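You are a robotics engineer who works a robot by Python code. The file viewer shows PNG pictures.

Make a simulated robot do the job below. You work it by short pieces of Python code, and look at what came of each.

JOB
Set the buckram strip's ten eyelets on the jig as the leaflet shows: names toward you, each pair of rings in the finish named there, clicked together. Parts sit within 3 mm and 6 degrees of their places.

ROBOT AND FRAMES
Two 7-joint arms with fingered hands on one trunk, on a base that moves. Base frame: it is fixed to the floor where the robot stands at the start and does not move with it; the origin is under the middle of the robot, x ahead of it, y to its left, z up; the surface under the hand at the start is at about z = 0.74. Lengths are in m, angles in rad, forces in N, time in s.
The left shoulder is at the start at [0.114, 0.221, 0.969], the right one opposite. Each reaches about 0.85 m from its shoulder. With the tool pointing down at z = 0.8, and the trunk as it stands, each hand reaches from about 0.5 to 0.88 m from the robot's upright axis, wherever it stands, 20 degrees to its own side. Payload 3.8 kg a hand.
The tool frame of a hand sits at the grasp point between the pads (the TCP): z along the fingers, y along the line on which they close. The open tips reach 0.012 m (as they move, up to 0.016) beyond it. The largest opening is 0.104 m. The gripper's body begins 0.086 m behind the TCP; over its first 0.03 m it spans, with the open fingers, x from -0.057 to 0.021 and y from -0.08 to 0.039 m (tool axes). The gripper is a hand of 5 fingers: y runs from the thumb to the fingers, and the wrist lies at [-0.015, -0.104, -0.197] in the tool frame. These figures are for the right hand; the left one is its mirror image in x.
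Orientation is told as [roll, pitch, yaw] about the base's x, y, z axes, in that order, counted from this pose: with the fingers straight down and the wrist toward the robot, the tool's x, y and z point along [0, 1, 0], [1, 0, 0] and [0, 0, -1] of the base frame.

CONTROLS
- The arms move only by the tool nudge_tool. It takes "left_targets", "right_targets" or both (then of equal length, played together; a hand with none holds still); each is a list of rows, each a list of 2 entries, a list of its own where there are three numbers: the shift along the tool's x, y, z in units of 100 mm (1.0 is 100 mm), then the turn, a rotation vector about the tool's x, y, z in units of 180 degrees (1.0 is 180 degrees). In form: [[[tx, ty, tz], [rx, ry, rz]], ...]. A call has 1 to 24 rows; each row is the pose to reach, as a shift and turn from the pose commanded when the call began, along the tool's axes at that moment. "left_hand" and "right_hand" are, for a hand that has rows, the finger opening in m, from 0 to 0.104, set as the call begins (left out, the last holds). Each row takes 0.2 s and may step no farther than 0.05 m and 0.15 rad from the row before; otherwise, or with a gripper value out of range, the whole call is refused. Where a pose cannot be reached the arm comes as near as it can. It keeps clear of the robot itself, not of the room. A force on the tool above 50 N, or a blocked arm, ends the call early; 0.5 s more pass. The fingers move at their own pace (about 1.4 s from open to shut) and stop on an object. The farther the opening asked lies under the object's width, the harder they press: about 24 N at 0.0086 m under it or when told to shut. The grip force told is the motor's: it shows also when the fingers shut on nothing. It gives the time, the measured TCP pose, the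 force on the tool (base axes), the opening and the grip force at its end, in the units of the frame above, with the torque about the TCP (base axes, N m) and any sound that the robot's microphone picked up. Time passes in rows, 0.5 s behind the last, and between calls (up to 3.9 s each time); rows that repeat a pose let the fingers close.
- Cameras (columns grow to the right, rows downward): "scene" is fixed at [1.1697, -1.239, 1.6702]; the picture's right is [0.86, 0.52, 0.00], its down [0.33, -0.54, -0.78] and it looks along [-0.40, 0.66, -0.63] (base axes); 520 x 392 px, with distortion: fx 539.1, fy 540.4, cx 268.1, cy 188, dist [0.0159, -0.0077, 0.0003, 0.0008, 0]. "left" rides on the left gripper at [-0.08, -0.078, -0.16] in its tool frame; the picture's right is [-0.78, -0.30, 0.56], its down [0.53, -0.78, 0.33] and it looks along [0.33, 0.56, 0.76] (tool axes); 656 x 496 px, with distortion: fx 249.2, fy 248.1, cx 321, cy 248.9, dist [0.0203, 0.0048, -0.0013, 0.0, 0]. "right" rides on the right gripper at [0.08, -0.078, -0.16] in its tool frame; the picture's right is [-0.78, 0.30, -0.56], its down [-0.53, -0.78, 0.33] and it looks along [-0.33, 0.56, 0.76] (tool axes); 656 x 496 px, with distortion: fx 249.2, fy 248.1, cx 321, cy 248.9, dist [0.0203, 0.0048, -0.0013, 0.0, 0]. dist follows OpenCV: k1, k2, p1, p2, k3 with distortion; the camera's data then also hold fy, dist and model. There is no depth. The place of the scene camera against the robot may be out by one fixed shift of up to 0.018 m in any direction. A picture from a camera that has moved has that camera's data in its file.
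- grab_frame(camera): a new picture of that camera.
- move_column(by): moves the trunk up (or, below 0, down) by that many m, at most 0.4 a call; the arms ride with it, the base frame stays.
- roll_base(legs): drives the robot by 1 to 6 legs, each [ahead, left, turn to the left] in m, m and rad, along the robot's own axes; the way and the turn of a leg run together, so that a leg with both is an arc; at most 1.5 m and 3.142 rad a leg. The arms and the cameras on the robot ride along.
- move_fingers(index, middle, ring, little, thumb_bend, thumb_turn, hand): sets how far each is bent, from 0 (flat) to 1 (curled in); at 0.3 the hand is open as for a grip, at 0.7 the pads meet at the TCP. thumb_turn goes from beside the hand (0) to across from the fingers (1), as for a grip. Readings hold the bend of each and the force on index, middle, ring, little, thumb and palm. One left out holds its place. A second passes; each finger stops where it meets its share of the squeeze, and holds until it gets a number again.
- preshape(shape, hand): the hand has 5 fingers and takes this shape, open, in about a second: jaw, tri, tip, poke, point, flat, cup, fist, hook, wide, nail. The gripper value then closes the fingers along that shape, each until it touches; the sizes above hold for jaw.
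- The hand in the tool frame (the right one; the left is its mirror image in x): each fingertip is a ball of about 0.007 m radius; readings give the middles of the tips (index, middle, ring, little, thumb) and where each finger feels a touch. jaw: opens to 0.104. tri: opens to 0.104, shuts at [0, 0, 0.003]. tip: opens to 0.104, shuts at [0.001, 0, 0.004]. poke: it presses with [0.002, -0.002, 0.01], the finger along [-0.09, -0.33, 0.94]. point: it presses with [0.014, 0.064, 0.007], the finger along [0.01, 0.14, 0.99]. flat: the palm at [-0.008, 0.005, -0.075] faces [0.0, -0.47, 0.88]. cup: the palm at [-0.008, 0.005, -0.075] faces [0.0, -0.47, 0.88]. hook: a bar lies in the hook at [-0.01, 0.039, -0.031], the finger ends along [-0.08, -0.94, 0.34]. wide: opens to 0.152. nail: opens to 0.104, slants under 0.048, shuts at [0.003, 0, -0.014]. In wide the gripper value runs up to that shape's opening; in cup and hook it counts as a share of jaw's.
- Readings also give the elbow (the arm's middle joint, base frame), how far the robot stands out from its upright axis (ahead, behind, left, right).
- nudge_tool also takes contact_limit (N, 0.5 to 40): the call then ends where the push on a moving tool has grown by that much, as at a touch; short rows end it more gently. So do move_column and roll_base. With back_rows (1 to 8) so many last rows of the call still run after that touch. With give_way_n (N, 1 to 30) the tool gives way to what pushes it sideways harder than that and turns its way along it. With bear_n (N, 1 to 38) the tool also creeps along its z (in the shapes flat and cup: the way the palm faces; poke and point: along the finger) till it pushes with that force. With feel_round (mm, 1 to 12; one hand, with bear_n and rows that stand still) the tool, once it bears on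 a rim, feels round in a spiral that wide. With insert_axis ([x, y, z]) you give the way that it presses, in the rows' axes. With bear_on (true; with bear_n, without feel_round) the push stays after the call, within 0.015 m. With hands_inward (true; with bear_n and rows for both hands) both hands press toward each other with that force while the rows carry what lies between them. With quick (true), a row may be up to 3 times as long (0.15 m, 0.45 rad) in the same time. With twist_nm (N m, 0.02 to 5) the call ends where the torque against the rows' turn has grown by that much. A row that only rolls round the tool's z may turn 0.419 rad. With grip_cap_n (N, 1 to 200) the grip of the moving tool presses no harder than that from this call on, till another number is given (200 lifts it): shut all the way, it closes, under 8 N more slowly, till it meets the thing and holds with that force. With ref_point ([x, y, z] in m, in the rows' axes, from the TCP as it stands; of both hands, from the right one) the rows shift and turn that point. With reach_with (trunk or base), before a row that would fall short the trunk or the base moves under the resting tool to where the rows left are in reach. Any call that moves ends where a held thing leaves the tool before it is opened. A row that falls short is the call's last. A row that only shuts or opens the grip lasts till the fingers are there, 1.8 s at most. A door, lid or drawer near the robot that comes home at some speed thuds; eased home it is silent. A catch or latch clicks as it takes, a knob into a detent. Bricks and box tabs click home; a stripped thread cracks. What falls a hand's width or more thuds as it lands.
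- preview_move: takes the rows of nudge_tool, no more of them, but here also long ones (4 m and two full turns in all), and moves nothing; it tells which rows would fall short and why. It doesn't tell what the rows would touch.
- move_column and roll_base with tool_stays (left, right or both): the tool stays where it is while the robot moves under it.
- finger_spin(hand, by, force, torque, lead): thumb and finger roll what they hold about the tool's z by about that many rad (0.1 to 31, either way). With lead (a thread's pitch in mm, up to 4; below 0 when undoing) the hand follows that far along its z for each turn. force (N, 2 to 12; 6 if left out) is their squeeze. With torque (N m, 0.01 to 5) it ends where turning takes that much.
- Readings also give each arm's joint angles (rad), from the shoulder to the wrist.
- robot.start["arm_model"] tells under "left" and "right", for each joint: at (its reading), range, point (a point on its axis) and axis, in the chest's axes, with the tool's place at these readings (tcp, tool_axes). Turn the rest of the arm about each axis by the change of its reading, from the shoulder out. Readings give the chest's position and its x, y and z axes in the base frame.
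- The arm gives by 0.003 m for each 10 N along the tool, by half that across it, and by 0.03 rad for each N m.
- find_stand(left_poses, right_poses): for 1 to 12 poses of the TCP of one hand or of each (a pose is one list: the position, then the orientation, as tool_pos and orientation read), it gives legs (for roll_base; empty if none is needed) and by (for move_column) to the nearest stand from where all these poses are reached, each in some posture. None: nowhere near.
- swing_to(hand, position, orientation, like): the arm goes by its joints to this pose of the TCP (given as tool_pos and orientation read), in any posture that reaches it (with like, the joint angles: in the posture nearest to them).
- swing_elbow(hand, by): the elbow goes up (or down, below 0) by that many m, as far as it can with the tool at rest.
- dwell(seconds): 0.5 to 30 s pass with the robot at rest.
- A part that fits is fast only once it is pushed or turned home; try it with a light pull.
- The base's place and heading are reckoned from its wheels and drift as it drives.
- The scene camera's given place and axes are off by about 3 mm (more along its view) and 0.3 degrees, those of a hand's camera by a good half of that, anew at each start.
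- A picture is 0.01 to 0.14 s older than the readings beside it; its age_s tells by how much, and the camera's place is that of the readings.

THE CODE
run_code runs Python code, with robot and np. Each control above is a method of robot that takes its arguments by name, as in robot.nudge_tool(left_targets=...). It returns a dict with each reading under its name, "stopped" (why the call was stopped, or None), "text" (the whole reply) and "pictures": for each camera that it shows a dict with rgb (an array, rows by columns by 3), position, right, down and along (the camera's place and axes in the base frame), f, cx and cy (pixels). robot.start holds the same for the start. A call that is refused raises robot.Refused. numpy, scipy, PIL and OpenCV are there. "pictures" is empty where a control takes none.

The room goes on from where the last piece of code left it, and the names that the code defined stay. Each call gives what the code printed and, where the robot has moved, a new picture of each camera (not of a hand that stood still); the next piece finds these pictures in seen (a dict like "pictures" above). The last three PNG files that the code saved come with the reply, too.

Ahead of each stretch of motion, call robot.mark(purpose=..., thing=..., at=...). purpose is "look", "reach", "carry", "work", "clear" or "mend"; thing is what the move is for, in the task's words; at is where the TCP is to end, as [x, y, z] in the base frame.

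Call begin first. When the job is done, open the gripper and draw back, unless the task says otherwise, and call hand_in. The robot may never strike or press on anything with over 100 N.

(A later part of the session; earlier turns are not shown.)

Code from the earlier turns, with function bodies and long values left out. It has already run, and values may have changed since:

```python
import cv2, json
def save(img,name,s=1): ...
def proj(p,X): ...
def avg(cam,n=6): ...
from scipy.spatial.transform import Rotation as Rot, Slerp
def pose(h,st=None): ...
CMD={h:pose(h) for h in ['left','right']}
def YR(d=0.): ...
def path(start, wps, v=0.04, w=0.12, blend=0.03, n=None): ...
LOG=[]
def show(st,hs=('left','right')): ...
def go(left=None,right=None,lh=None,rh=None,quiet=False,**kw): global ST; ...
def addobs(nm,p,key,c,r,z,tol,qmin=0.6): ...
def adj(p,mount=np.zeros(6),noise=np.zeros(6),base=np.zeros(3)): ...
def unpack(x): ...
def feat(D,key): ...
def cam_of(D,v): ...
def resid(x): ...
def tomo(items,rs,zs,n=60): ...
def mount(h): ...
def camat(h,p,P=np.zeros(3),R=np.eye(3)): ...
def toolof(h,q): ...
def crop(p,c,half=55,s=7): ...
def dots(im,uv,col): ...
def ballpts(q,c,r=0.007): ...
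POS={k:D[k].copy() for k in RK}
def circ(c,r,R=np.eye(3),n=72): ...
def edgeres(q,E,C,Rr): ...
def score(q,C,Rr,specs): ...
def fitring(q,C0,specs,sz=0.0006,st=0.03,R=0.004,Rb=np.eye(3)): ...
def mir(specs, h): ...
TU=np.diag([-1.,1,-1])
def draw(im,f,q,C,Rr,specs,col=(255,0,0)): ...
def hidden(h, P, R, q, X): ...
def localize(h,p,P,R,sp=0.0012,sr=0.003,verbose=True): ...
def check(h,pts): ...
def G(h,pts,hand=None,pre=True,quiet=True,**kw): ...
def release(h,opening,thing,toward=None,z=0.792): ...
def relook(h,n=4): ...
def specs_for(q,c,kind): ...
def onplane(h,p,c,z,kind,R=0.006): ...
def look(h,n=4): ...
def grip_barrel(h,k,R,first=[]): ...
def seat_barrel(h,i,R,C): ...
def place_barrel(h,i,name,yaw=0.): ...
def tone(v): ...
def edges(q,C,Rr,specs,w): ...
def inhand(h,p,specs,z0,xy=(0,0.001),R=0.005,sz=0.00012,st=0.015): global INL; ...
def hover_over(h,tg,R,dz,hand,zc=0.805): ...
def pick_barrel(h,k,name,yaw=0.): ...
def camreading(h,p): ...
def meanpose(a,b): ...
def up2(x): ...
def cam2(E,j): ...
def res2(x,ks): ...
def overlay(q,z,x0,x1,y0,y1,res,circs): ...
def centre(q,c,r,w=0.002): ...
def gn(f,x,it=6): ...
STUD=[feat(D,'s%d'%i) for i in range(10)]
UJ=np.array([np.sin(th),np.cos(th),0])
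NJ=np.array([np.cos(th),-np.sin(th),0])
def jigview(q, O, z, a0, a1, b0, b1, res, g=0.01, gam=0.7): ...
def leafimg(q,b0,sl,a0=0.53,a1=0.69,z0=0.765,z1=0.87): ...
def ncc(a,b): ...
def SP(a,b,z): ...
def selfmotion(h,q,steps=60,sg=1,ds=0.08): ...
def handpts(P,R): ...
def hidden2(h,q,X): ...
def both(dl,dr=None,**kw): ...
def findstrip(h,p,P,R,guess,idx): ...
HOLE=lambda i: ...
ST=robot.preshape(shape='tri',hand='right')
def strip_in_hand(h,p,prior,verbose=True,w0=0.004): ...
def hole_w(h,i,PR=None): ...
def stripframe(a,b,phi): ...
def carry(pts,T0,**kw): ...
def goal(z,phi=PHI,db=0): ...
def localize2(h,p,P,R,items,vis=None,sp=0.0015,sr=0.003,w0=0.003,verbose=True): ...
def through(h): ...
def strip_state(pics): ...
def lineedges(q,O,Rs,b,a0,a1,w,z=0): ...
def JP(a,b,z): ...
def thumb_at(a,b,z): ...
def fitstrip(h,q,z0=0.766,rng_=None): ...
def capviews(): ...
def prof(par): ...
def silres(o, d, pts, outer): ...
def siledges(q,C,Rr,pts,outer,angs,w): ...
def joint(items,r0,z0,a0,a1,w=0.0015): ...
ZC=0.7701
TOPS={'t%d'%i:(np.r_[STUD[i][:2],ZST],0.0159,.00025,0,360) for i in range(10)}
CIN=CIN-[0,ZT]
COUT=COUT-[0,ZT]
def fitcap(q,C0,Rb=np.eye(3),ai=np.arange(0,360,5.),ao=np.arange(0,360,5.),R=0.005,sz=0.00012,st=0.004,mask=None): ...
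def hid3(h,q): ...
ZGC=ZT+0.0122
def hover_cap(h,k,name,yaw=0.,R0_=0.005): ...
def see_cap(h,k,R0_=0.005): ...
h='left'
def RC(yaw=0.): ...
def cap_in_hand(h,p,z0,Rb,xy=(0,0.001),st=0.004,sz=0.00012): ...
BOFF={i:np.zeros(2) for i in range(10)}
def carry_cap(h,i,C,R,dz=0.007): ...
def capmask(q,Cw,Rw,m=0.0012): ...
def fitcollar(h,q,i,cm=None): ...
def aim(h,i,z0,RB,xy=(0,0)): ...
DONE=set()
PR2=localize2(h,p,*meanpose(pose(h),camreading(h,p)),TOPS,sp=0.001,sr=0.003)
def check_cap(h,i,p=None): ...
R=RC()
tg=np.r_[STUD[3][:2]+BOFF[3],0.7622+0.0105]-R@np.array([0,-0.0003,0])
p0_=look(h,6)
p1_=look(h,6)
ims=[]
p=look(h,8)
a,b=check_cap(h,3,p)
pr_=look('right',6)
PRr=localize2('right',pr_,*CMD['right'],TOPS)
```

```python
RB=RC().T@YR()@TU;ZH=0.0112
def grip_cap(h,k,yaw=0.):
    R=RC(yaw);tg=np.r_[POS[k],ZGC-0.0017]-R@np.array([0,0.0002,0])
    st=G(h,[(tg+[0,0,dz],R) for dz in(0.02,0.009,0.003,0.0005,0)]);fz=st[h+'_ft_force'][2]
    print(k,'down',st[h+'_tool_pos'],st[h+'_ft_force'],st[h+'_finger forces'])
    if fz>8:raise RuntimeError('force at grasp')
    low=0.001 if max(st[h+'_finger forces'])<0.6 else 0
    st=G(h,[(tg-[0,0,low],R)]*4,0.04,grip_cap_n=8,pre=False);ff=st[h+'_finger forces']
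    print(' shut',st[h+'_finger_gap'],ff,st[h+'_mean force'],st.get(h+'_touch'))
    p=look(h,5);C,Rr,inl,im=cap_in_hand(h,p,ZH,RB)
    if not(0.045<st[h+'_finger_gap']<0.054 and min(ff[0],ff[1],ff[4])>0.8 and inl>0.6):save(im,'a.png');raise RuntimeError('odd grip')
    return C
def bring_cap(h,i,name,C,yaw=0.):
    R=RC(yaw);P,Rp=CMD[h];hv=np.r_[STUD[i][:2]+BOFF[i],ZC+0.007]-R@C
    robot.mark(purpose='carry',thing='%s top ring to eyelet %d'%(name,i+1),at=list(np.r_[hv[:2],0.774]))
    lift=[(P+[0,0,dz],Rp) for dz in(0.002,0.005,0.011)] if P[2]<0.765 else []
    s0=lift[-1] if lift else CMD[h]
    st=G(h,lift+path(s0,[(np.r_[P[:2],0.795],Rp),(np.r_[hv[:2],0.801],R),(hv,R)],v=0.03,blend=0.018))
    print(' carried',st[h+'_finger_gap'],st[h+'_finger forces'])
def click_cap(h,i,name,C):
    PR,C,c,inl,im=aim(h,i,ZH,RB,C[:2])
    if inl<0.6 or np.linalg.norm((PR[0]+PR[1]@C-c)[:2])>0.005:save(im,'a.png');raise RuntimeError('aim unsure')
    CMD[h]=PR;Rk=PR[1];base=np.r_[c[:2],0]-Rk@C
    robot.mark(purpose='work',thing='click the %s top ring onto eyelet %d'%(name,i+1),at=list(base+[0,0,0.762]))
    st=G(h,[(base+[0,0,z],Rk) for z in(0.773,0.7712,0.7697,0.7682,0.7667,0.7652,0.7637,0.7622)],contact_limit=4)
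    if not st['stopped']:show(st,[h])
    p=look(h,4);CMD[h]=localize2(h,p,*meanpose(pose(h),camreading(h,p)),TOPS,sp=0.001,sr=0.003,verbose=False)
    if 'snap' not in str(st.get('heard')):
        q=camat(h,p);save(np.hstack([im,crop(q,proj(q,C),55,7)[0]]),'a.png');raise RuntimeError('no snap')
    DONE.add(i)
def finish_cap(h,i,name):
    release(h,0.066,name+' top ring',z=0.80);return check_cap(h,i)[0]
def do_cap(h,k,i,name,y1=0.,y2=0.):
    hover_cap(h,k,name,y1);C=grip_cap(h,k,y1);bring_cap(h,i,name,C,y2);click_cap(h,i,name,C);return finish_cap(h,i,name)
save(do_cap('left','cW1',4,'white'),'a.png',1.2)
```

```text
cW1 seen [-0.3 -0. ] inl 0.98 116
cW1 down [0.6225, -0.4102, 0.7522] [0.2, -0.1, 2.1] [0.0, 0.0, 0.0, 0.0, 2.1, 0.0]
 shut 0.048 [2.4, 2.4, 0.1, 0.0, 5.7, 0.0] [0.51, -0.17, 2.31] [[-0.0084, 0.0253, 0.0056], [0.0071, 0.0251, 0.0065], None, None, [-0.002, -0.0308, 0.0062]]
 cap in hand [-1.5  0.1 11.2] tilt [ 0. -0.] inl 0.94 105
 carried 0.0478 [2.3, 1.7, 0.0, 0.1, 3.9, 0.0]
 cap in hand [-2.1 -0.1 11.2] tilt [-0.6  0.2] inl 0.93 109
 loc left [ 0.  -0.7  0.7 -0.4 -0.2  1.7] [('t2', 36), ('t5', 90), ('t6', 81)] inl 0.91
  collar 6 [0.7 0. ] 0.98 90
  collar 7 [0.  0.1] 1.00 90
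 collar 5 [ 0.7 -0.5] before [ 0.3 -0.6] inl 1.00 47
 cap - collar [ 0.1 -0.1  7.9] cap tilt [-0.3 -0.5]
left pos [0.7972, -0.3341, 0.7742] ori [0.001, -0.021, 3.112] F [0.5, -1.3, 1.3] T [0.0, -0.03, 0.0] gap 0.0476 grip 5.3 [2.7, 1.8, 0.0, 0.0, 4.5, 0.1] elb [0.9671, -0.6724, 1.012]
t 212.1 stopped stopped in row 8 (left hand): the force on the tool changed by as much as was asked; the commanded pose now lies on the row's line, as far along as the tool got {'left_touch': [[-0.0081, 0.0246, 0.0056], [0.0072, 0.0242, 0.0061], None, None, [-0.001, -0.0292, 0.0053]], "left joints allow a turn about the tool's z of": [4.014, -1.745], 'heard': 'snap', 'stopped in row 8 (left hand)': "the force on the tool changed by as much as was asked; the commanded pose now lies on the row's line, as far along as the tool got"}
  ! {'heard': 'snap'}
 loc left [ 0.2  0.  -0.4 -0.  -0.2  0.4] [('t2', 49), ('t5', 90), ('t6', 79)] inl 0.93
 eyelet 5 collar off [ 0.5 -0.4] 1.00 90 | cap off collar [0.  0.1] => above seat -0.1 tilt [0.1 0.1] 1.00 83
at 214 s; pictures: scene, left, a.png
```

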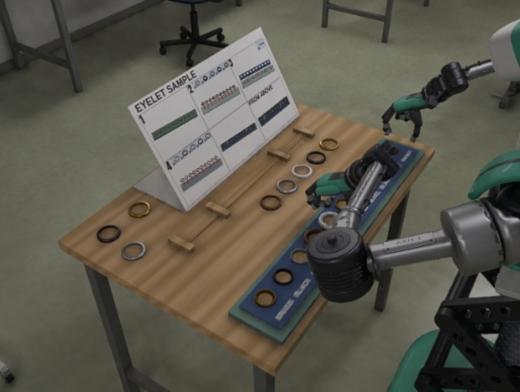

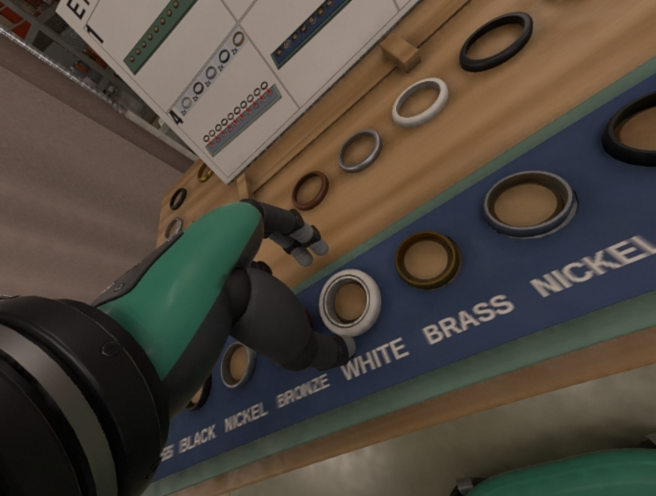

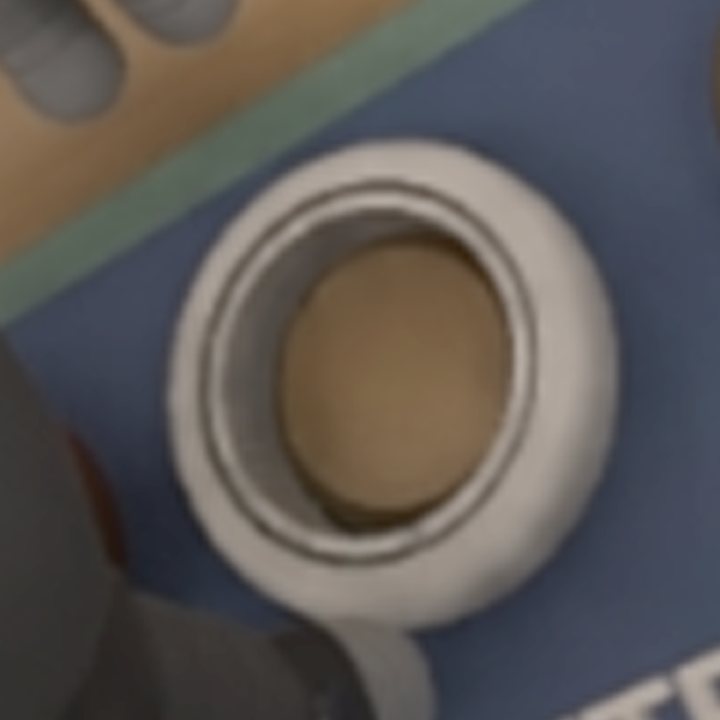

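```python
robot.mark(purpose='reach',thing='nickel top ring at the back',at=[0.438,-0.6485,0.752])
G('left',path(CMD['left'],[([0.72,-0.47,0.825],YR()),([0.58,-0.64,0.81],YR())],v=0.04))
CMD['right']=PRr
save(do_cap('right','cK2',7,'black'),'a.png',1.2)
```

```text
cK2 seen [0.5 0. ] inl 0.98 124
cK2 down [0.6355, -0.0925, 0.7521] [0.4, -0.1, 0.6] [0.0, 0.0, 0.1, 0.0, 1.5, 0.0]
 shut 0.0487 [2.9, 1.3, 0.0, 0.1, 5.2, 0.1] [0.0, -0.21, 1.73] [[0.009, 0.0268, 0.0061], [-0.0064, 0.0287, 0.0063], None, None, [0.002, -0.0277, 0.0067]]
 cap in hand [-0.3  0.4 11.2] tilt [-0.1 -0.1] inl 0.94 103
right pos [0.8063, -0.1167, 0.7887] ori [0.001, -0.02, 3.104] F [-0.2, 0.0, 0.0] T [-0.01, 0.05, -0.01] gap 0.0355 grip 7.9 [0.0, 0.1, 0.0, 0.1, 0.0, 0.1] elb [1.0928, 0.1692, 1.0244]
t 225.6 stopped stopped in row 12 (right hand): the held thing left the tool; the commanded pose is now the measured one {"right joints allow a turn about the tool's z of": [1.745, -4.014], 'stopped in row 12 (right hand)': 'the held thing left the tool; the commanded pose is now the measured one'}
Traceback (most recent call last):
  File "code83", line 5, in <module>
    save(do_cap('right','cK2',7,'black'),'a.png',1.2)
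         ~~~~~~^^^^^^^^^^^^^^^^^^^^^^^^^
  File "code82", line 35, in do_cap
    hover_cap(h,k,name,y1);C=grip_cap(h,k,y1);bring_cap(h,i,name,C,y2);click_cap(h,i,name,C);return finish_cap(h,i,name)
                                              ~~~~~~~~~^^^^^^^^^^^^^^^
  File "code82", line 19, in bring_cap
    st=G(h,lift+path(s0,[(np.r_[P[:2],0.795],Rp),(np.r_[hv[:2],0.801],R),(hv,R)],v=0.03,blend=0.018))
  File "code25", line 12, in G
    if st['stopped'] and 'contact_limit' not in kw: raise RuntimeError(st['stopped'])
                                                    ^^^^^^^^^^^^^^^^^^^^^^^^^^^^^^^^^
RuntimeError: stopped in row 12 (right hand): the held thing left the tool; the commanded pose is now the measured one
at 226 s; pictures: scene, right, left
```

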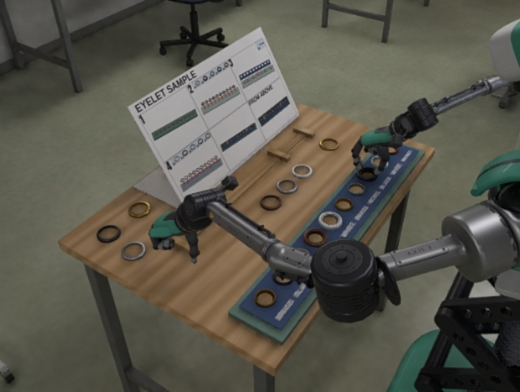

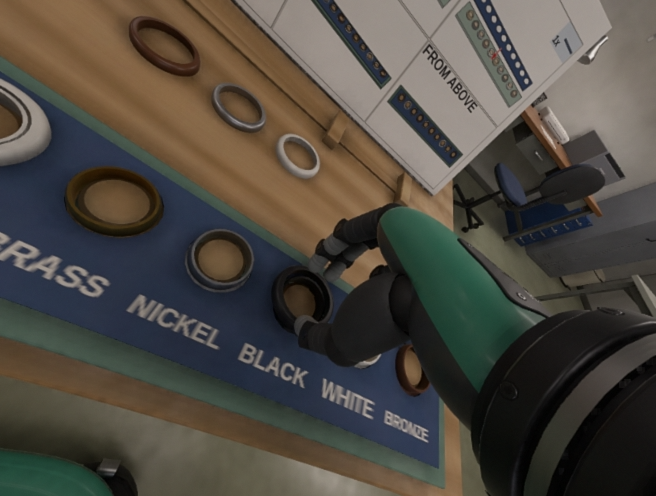

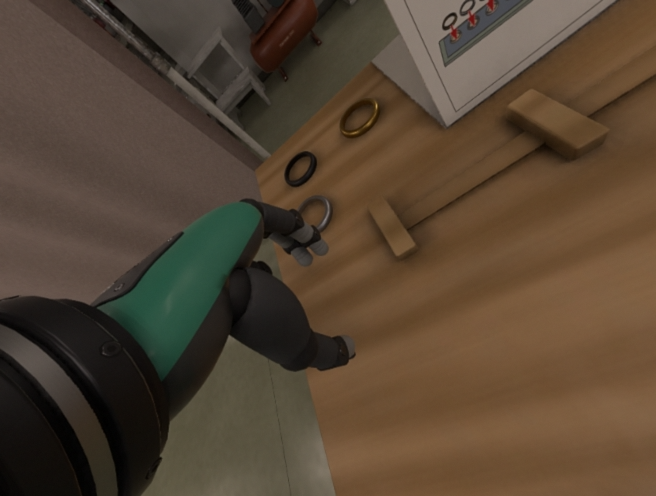

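```python
h='right';p=look(h,12);CMD[h]=localize2(h,p,*meanpose(pose(h),camreading(h,p)),TOPS,sp=0.001,sr=0.002);q=camat(h,p,*CMD[h]);print(CMD[h][0])
c=np.r_[STUD[7][:2],ZC];pb=dict(q);pb['rgb']=np.clip(q['rgbf']*2.2,0,255).astype(np.uint8)
im,f=crop(pb,proj(q,c),55,9);im2=im.copy();dots(im2,f(proj(q,circ(c,0.01985,n=40))),(0,255,0));dots(im2,f(proj(q,circ(c-[0,0,0.004],0.0288,n=40))),(255,0,0))
save(np.hstack([im,im2]),'a.png',0.78)
s_=avg('scene',12);save(np.clip(s_['rgbf'][135:205,335:405]*1.8,0,255).astype(np.uint8),'b.png',12)
```

```text
loc right [-1.  -0.1 -0.6 -0.6  0.1 -0.3] [('t5', 90), ('t6', 90), ('t9', 41)] inl 0.98
[ 0.80438802 -0.11650527  0.78792255]
at 226 s; pictures: a.png, b.png
```

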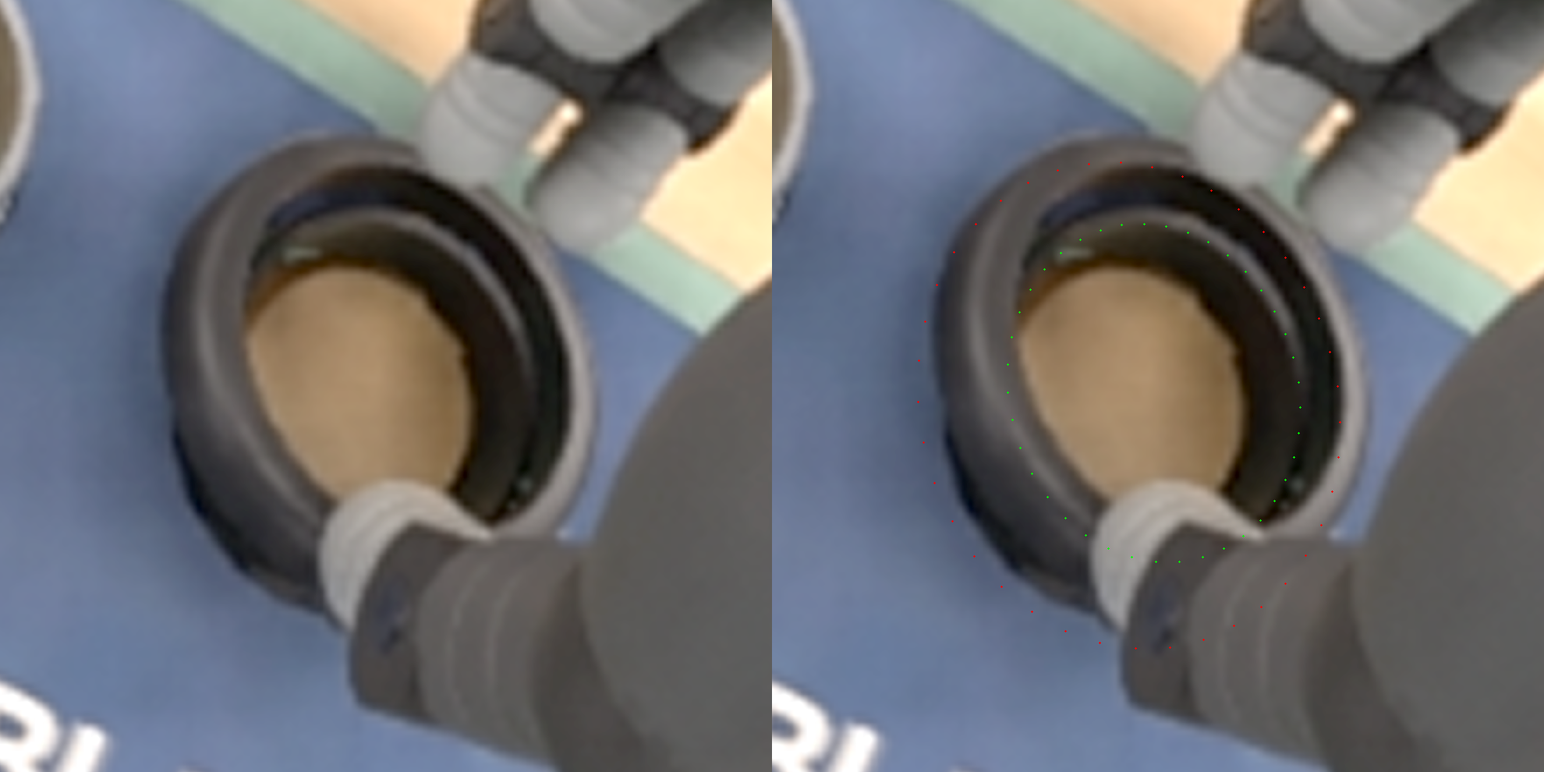

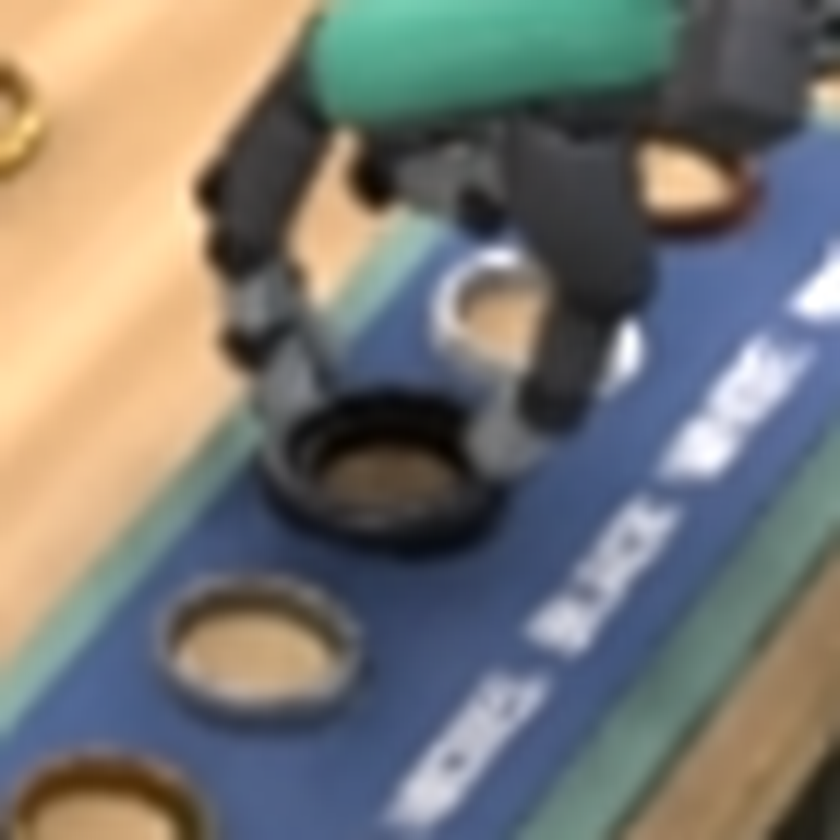

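```python
def hid4(h,q):
    def m(X):
        uv=proj(q,X);u=uv[...,0] if h=='left' else 642-uv[...,0]
        poly=np.array([[-50,280],[90,285],[210,190],[270,192],[312,215],[336,248],[333,274],[308,284],[280,280],[304,305],[320,316],[340,311],[352,324],[350,368],[290,375],[235,350],[185,420],[160,520],[-50,520]],np.float32)
        return np.array([cv2.pointPolygonTest(poly,(float(a),float(b)),False)>0 for a,b in zip(u.ravel(),uv[...,1].ravel())])
    return m
for z0,pit in((0.770,0),(0.768,-0.1),(0.767,-0.15),(0.768,0.1)):
    Rb=Rot.from_rotvec(UJ*pit).as_matrix()
    C,Rr,inl,n,im=fitcap(pb|{'rgbf':q['rgbf']},np.r_[STUD[7][:2]-NJ[:2]*0.003,z0],Rb,mask=hid4(h,q),R=0.004,sz=0.002,st=0.08)
    print('along %.1f toward %.1f z %.1f'%((C-STUD[7])@UJ*1e3,(C-STUD[7])@NJ*1e3,C[2]*1e3),'axis lean along %.1f toward %.1f'%(np.degrees(Rr[:,2]@UJ),np.degrees(Rr[:,2]@NJ)),round(inl,2),n)
    if pit==-0.1:save(im,'a.png',1.4);Cw8,Rw8=C,Rr
print(fitcollar(h,q,7,capmask(q,Cw8,Rw8))[:3],STUD[7])
```

```text
along -1.0 toward -2.8 z 772.3 axis lean along -5.3 toward -3.1 0.78 64
along -2.2 toward -0.1 z 768.8 axis lean along 3.4 toward -5.0 0.77 74
along -1.3 toward -2.0 z 767.0 axis lean along 1.6 toward -10.2 0.82 84
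along 1.9 toward -3.5 z 768.5 axis lean along -2.4 toward 2.9 0.69 49
(array([ 0.80441177, -0.11472639,  0.7701    ]), np.float64(0.7916666666666666), 24) [ 0.8046668  -0.11591755  0.75964075]
at 226 s; pictures: a.png
```

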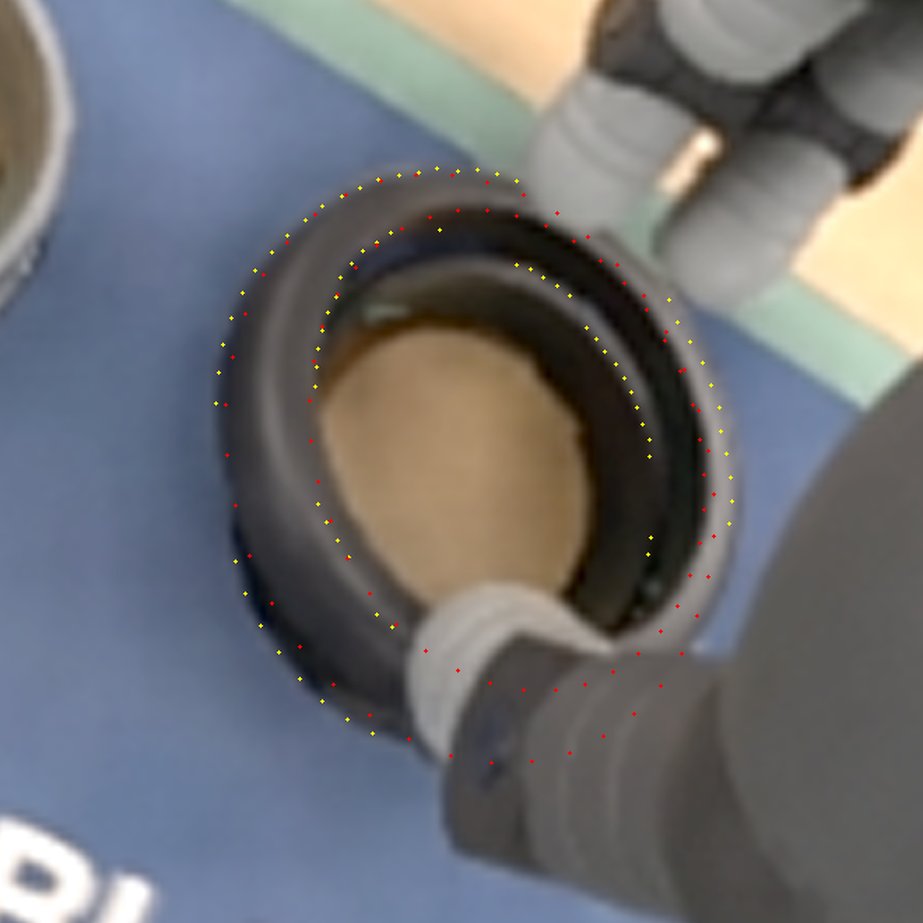

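```python
for c_,s in LOG[-4:]:
    if 'right' in c_:print(s['time'],s['right_tool_pos'],s['right_orientation'],s['right_finger_gap'],s['right_finger_force'],[s['right_fingertips'][j] for j in(0,1,4)])
BOFF[7]=np.array([-0.0002,0.001]);c8=np.r_[STUD[7][:2]+BOFF[7],0];R=RC()
at=lambda b,z:(c8+NJ*b+[0,0,z],R)
robot.mark(purpose='mend',thing='black top ring that slipped onto collar 8',at=list(at(0.0125,0.7745)[0]))
G(h,[CMD[h],at(-0.002,0.786),at(-0.002,0.779),at(-0.001,0.7752)],0.066)
G(h,[at(b,0.7747) for b in(0.002,0.005,0.0075,0.010,0.0125)],contact_limit=3,quiet=False)
p=look(h,10);PR=localize2(h,p,*CMD[h],TOPS,sp=0.001,sr=0.002);q=camat(h,p,*PR);pb=dict(q);pb['rgb']=np.clip(q['rgbf']*2.2,0,255).astype(np.uint8)
save(crop(pb,proj(q,c8+[0,0,ZC]),55,9)[0],'a.png')
```

```text
219.3 [0.636, -0.0923, 0.7832] [-0.002, -0.003, 3.106] 0.0639 0.0 [[0.0094, 0.0391, 0.0044], [-0.0076, 0.0401, 0.0039], [0.0002, -0.0407, 0.0032]]
220.5 [0.6355, -0.0925, 0.7521] [0.001, -0.02, 3.104] 0.0639 0.2 [[0.0094, 0.0391, 0.0044], [-0.0076, 0.0401, 0.0039], [0.0002, -0.0407, 0.0032]]
222.1 [0.6359, -0.0933, 0.7529] [0.001, -0.02, 3.104] 0.0487 4.8 [[0.0089, 0.0325, 0.0039], [-0.0078, 0.0314, 0.0041], [0.0002, -0.0322, 0.0026]]
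225.6 [0.8063, -0.1167, 0.7887] [0.001, -0.02, 3.104] 0.0355 7.9 [[0.0078, 0.0241, 0.0037], [-0.0092, 0.024, 0.0028], [-0.0003, -0.0207, 0.0012]]
right pos [0.8175, -0.1158, 0.7754] ori [0.001, -0.023, 3.106] F [-0.6, 0.3, -0.2] T [0.01, 0.03, 0.01] gap 0.0648 grip 0.0 [1.1, 0.6, 0.0, 0.0, 0.0, 0.0] elb [1.0992, 0.1696, 1.0249]
t 228.8 stopped None {'right_touch': [[0.0081, 0.0359, 0.0056], [-0.0074, 0.0352, 0.0058], None, None, None], "right joints allow a turn about the tool's z of": [1.745, -4.014]}
 loc right [-0.4  0.4  0.  -0.1 -0.2 -0.3] [('t5', 90), ('t6', 87)] inl 0.88
at 229 s; pictures: scene, right, a.png
```

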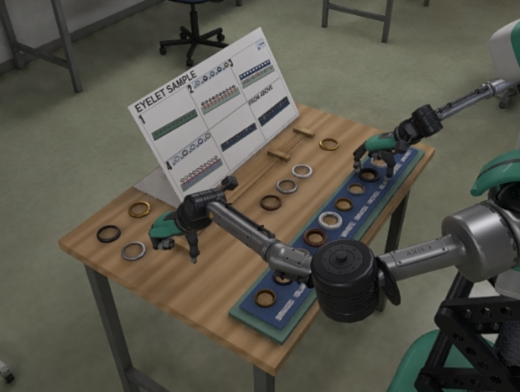

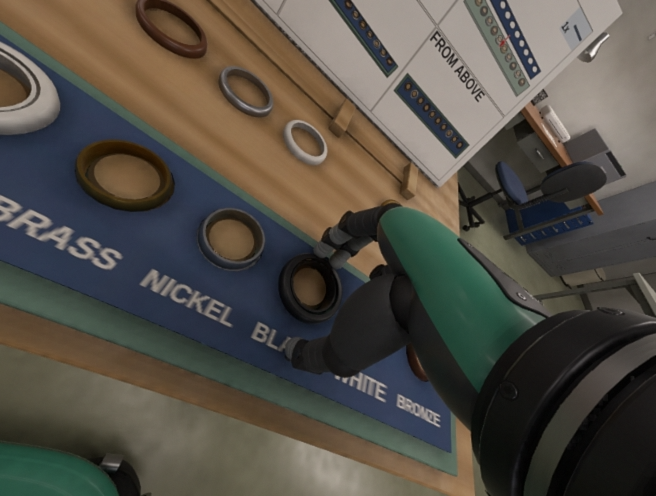

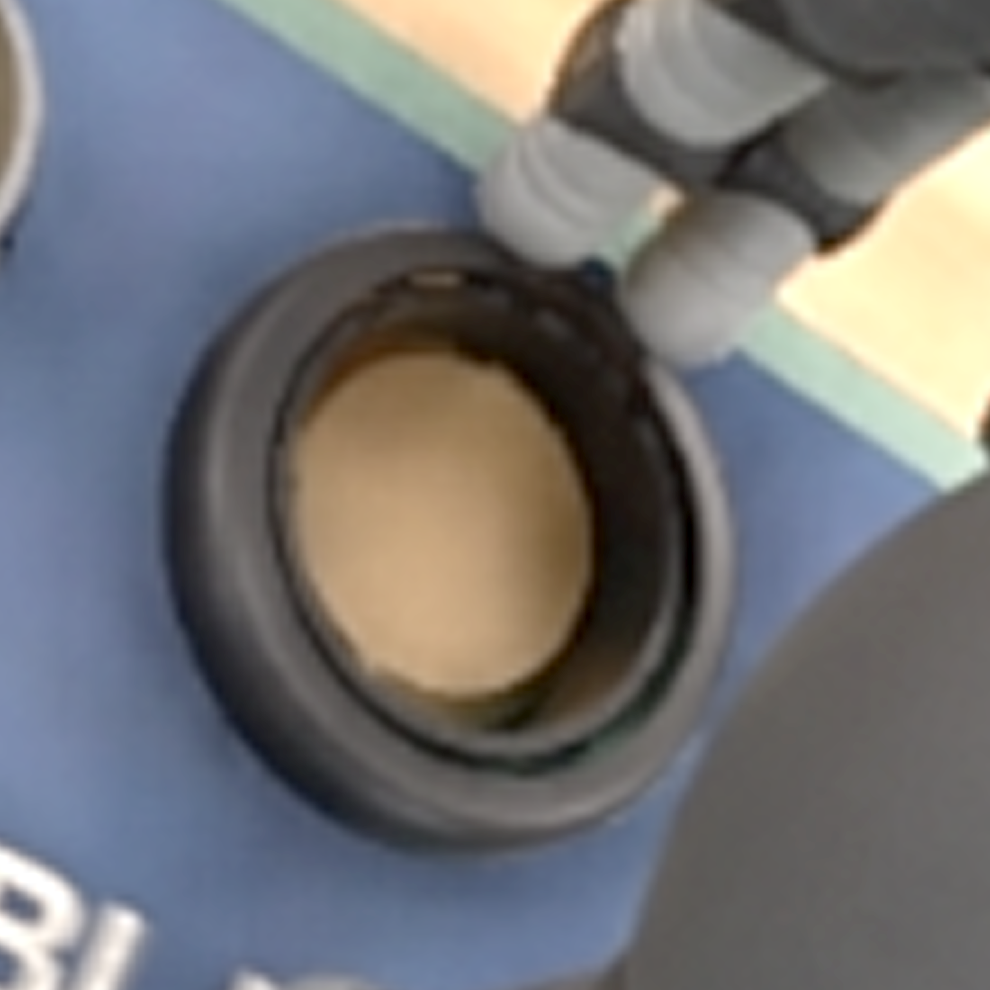

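```python
import inspect
h='right'
p=look(h,8)
PR=localize2(h,p,*meanpose(CMD[h],meanpose(pose(h),camreading(h,p))),TOPS,sp=0.001,sr=0.002)
q=camat(h,p,*PR)
print(PR[0],c8,CMD[h][0],pose(h)[0])
im,f=crop(q,proj(q,np.r_[c8[:2],0.766]),60,7)
save(im,'a.png')
save(p['rgb'],'b.png',1.5)
s=robot.grab_frame(camera='scene')
print(type(s), list(s.keys())[:10])
for k in ST:
    if k.startswith('right'):print(k,ST[k])
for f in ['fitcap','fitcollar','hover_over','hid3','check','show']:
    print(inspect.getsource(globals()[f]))
print(CIN)
```

```text
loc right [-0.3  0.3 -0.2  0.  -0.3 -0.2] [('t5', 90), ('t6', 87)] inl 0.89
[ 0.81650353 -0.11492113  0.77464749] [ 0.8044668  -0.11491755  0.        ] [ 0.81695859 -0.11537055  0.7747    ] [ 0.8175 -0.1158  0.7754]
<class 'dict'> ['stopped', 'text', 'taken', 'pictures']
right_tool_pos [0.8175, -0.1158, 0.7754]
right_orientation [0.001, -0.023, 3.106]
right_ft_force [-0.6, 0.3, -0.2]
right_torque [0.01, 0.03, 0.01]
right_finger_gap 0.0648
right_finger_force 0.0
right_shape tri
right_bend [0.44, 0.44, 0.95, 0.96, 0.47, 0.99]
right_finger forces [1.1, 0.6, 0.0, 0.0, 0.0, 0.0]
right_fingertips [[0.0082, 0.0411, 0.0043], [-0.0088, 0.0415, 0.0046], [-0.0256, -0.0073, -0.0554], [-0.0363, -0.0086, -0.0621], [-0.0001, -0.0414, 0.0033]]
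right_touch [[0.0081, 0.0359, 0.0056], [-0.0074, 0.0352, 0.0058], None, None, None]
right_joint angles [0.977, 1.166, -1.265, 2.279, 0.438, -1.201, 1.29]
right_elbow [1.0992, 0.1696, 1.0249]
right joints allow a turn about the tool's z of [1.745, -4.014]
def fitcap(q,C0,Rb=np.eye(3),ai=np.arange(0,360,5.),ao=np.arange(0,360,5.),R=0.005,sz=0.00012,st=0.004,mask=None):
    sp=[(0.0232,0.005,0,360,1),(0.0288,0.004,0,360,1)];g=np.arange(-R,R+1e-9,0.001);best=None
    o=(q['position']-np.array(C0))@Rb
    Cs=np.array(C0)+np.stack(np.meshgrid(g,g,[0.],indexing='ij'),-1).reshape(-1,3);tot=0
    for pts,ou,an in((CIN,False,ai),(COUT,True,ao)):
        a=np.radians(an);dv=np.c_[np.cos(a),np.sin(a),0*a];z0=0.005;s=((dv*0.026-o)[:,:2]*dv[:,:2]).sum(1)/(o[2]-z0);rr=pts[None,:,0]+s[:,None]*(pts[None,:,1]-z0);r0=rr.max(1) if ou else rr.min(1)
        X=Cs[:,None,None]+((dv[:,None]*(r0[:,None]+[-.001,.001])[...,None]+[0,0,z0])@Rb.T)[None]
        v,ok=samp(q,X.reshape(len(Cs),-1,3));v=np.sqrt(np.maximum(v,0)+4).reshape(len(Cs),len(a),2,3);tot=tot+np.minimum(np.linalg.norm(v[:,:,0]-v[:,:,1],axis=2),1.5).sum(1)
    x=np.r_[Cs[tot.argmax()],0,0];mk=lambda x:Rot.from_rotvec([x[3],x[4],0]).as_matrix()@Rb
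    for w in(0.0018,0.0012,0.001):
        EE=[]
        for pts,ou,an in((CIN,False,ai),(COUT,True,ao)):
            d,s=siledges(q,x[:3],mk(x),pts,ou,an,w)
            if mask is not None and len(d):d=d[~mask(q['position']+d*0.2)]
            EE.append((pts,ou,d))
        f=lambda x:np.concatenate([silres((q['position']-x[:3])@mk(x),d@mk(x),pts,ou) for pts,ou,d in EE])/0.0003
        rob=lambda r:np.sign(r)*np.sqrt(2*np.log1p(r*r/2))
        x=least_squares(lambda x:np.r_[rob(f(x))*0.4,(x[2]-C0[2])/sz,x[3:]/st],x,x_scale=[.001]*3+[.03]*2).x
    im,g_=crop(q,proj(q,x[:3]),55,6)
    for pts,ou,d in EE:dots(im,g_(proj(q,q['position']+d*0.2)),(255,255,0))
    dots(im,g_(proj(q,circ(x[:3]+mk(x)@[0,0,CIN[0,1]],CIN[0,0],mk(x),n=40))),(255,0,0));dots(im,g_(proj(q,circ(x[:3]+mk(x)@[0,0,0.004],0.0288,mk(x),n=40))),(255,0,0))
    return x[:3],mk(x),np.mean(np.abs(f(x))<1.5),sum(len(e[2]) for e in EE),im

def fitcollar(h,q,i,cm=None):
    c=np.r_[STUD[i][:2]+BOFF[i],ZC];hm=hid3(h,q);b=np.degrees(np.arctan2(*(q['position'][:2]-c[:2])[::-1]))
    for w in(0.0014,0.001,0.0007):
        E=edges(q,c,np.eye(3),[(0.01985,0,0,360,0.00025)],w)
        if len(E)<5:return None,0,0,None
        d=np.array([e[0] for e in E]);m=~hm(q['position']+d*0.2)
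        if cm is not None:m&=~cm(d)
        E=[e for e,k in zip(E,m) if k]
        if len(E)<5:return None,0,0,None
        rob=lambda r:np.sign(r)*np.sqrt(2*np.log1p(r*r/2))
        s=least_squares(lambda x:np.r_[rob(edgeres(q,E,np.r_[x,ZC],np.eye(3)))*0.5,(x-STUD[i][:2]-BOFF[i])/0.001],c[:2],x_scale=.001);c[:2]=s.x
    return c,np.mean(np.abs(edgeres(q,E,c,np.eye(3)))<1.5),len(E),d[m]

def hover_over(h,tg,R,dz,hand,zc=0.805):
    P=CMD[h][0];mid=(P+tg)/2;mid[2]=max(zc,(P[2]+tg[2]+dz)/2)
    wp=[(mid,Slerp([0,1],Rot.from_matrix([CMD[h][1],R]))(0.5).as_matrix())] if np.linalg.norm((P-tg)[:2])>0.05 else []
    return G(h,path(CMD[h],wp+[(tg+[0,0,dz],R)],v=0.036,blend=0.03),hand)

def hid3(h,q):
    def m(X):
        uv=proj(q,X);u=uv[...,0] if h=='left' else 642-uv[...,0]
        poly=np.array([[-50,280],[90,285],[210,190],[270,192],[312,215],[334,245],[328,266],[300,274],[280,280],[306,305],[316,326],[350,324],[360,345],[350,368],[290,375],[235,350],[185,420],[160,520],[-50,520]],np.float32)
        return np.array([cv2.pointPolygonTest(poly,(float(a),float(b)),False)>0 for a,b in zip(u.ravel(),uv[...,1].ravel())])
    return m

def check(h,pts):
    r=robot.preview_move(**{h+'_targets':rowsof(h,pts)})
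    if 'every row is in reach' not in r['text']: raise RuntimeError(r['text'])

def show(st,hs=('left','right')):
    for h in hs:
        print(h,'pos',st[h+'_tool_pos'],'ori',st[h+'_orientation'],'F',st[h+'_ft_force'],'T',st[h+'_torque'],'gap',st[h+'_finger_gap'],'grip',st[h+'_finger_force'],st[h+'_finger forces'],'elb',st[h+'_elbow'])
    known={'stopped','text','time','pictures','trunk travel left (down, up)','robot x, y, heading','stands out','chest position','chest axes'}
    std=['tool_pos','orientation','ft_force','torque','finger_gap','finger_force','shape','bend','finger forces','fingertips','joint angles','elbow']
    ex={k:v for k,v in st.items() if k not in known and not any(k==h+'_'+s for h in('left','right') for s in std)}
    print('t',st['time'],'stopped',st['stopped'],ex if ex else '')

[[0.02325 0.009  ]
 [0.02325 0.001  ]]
at 229 s; pictures: a.png, b.png
```

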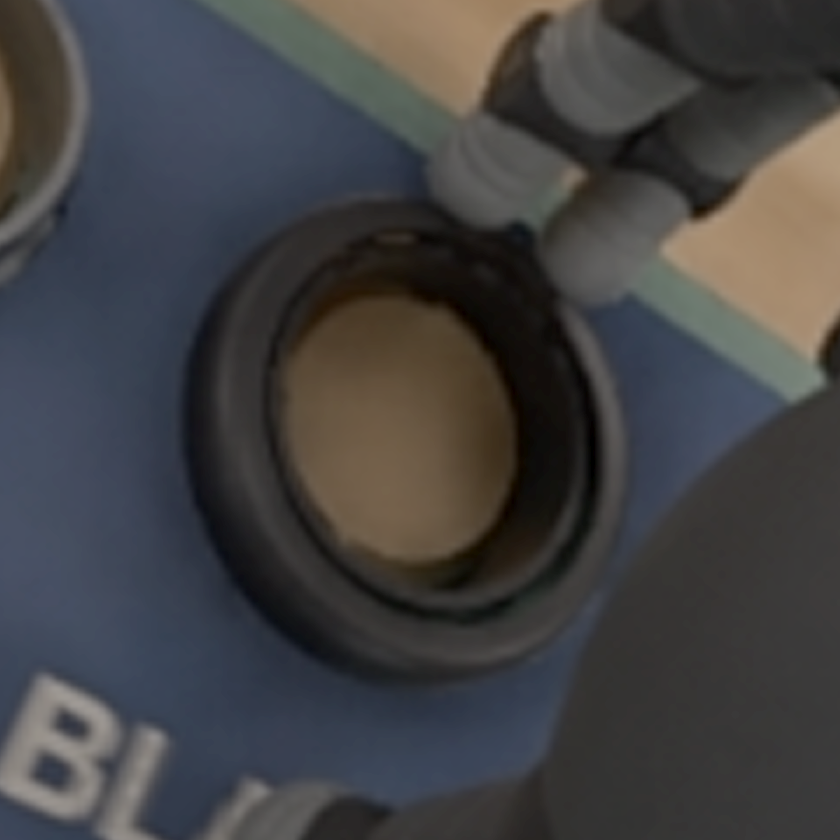

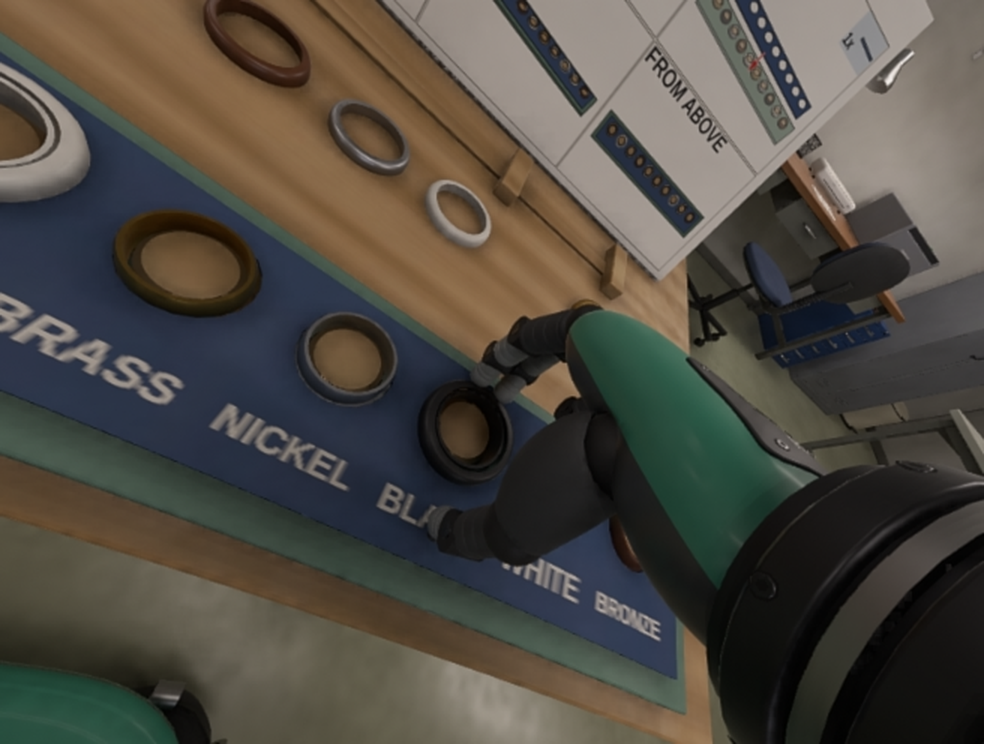

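```python
c,inl,n,_=fitcollar(h,q,7);print('collar',c,inl,n,(c[:2]-STUD[7][:2])*1e3)
for z in (0.762,0.7635,0.765,0.7665):
    C,Rr,inl2,n2,im=fitcap(q,np.r_[c8[:2],z],mask=hid3(h,q),R=0.004,st=0.05,sz=0.0002)
    print(z,((C-np.r_[c8[:2],0.762])*1e3).round(1),np.degrees(Rr[:2,2]).round(1),inl2,n2)
C,Rr,inl2,n2,im=fitcap(q,np.r_[c8[:2],0.7635],mask=hid3(h,q),R=0.004,st=0.05,sz=0.002)
print('free',((C-np.r_[c8[:2],0.762])*1e3).round(1),np.degrees(Rr[:2,2]).round(1),inl2,n2)
save(im,'a.png');print(COUT)
for l in LOG[-14:]:
    st=l[1];print(st['time'],st['right_tool_pos'],st['right_ft_force'],st['right_finger_gap'],st['right_finger forces'],st.get('heard'),st['stopped'])
```

```text
collar [ 0.80419427 -0.11447167  0.7701    ] 0.7222222222222222 36 [-0.4725276   1.44588316]
0.762 [ 1.6 -0.5  0. ] [-0.3 -0.2] 0.9130434782608695 92
0.7635 [ 2.4 -1.2  1.4] [-1.   0.2] 0.9148936170212766 94
0.765 [ 2.7 -2.3  3. ] [0.2 1.8] 0.8192771084337349 83
0.7665 [ 2.7 -2.1  4.5] [ 2.  -0.4] 0.8297872340425532 94
free [ 1.8 -0.7  0.3] [-0.5 -0.1] 0.9021739130434783 92
[[0.0287     0.0055    ]
 [0.02861065 0.00618282]
 [0.02834604 0.00683939]
 [0.02791633 0.0074445 ]
 [0.02733805 0.00797487]
 [0.0266334  0.00841014]
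 [0.02582948 0.00873358]
 [0.02495717 0.00893275]
 [0.02405    0.009     ]
 [0.0287     0.0005    ]]
201.7 [0.8345, 0.0262, 0.8231] [-0.8, 0.0, 0.1] 0.0559 [0.0, 0.0, 0.1, 0.0, 0.0, 0.0] None None
203.6 [0.8344, 0.0261, 0.8231] [0.1, -0.1, 0.4] 0.0559 [0.0, 0.1, 0.0, 0.0, 0.0, 0.0] None None
205.0 [0.8346, 0.0262, 0.8232] [-0.2, -0.5, 1.2] 0.0559 [0.1, 0.1, 0.1, 0.0, 0.1, 0.0] None None
206.6 [0.8347, 0.0262, 0.8233] [-0.4, 0.8, 0.0] 0.0559 [0.1, 0.0, 0.0, 0.0, 0.0, 0.0] None None
209.7 [0.8344, 0.0261, 0.8232] [-0.4, -0.1, -0.7] 0.0559 [0.0, 0.0, 0.0, 0.0, 0.1, 0.1] None None
212.1 [0.8345, 0.026, 0.8231] [-0.3, 0.0, -0.4] 0.0559 [0.1, 0.0, 0.1, 0.0, 0.1, 0.0] snap stopped in row 8 (left hand): the force on the tool changed by as much as was asked; the commanded pose now lies on the row's line, as far along as the tool got
214.3 [0.8345, 0.0262, 0.8231] [-0.8, 0.0, 0.7] 0.0559 [0.0, 0.1, 0.0, 0.0, 0.1, 0.0] None None
216.9 [0.8344, 0.026, 0.8232] [0.7, 0.4, 0.6] 0.0559 [0.0, 0.0, 0.1, 0.0, 0.1, 0.1] None None
219.3 [0.636, -0.0923, 0.7832] [0.3, -1.4, 0.7] 0.0639 [0.0, 0.0, 0.0, 0.0, 0.0, 0.0] None None
220.5 [0.6355, -0.0925, 0.7521] [0.4, -0.1, 0.6] 0.0639 [0.0, 0.0, 0.1, 0.0, 1.5, 0.0] None None
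222.1 [0.6359, -0.0933, 0.7529] [-1.3, -0.4, 2.6] 0.0487 [2.9, 1.3, 0.0, 0.1, 5.2, 0.1] None None
225.6 [0.8063, -0.1167, 0.7887] [-0.2, 0.0, 0.0] 0.0355 [0.0, 0.1, 0.0, 0.1, 0.0, 0.1] None stopped in row 12 (right hand): the held thing left the tool; the commanded pose is now the measured one
227.5 [0.8036, -0.1148, 0.7752] [0.0, 0.6, -0.8] 0.0635 [0.1, 0.0, 0.0, 0.1, 0.0, 0.1] None None
228.8 [0.8175, -0.1158, 0.7754] [-0.6, 0.3, -0.2] 0.0648 [1.1, 0.6, 0.0, 0.0, 0.0, 0.0] None None
at 229 s; pictures: a.png
```

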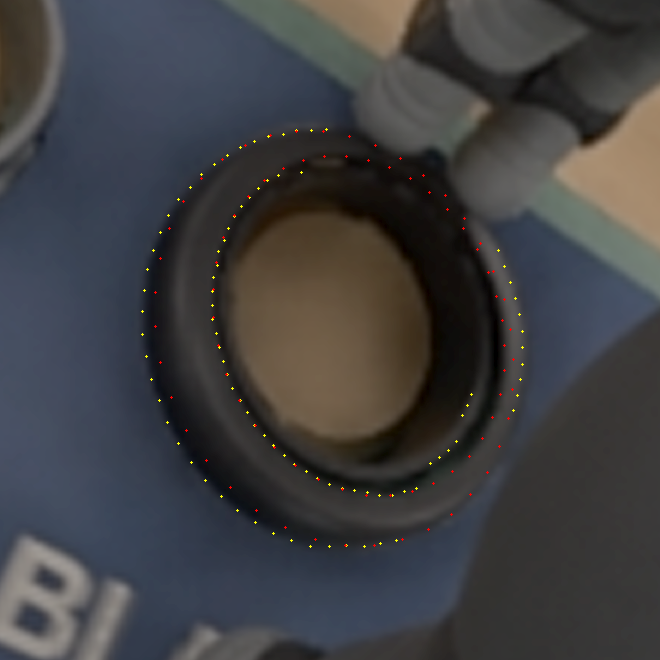

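```python
CMD[h]=PR;Rk=PR[1]
cc=np.r_[(c8[:2]+c[:2])/2,0]
tg=cc+[0,0,0.777]-Rk@np.array([0,0.0002,0])
robot.mark(purpose='mend',thing='black top ring on eyelet 8: centre it and click it home',at=list(tg-[0,0,0.003]))
G(h,path(CMD[h],[(tg,Rk)],n=2))
st=G(h,[(tg,Rk)]*3,0.04,grip_cap_n=8,pre=False);show(st,[h])
p=look(h,6);PR=localize2(h,p,*meanpose(CMD[h],meanpose(pose(h),camreading(h,p))),TOPS,sp=0.001,sr=0.002);q=camat(h,p,*PR)
C,Rr,inl2,n2,im=fitcap(q,np.r_[c8[:2],0.7625],mask=hid3(h,q),R=0.004,st=0.05,sz=0.002)
print(PR[0]-tg,'cap',((C-np.r_[cc[:2],0.762])*1e3).round(1),np.degrees(Rr[:2,2]).round(1),inl2,n2)
save(im,'a.png')
```

```text
right pos [0.806, -0.1152, 0.7777] ori [0.003, -0.021, 3.105] F [0.2, -0.2, 1.9] T [0.0, 0.02, 0.0] gap 0.0449 grip 5.1 [0.9, 1.3, 0.0, 0.1, 1.8, 0.1] elb [1.0965, 0.1695, 1.0257]
t 230.9 stopped None {'left_mean force': [0.32, 0.07, 0.29], 'right_mean force': [-0.03, -0.2, 0.8], 'right_touch': [[0.0087, 0.0252, 0.0087], [-0.0058, 0.0278, 0.0113], None, None, [0.0004, -0.0242, 0.0079]], "right joints allow a turn about the tool's z of": [1.745, -4.014]}
 loc right [ 0.3  0.4  0.3 -0.9 -0.  -0.4] [('t5', 90), ('t6', 84), ('t9', 27)] inl 0.96
[0.00084865 0.0006643  0.00073381] cap [-1.2 -1.3  1.3] [ 2.3 -0.9] 0.8260869565217391 92
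at 231 s; pictures: scene, right, a.png
```

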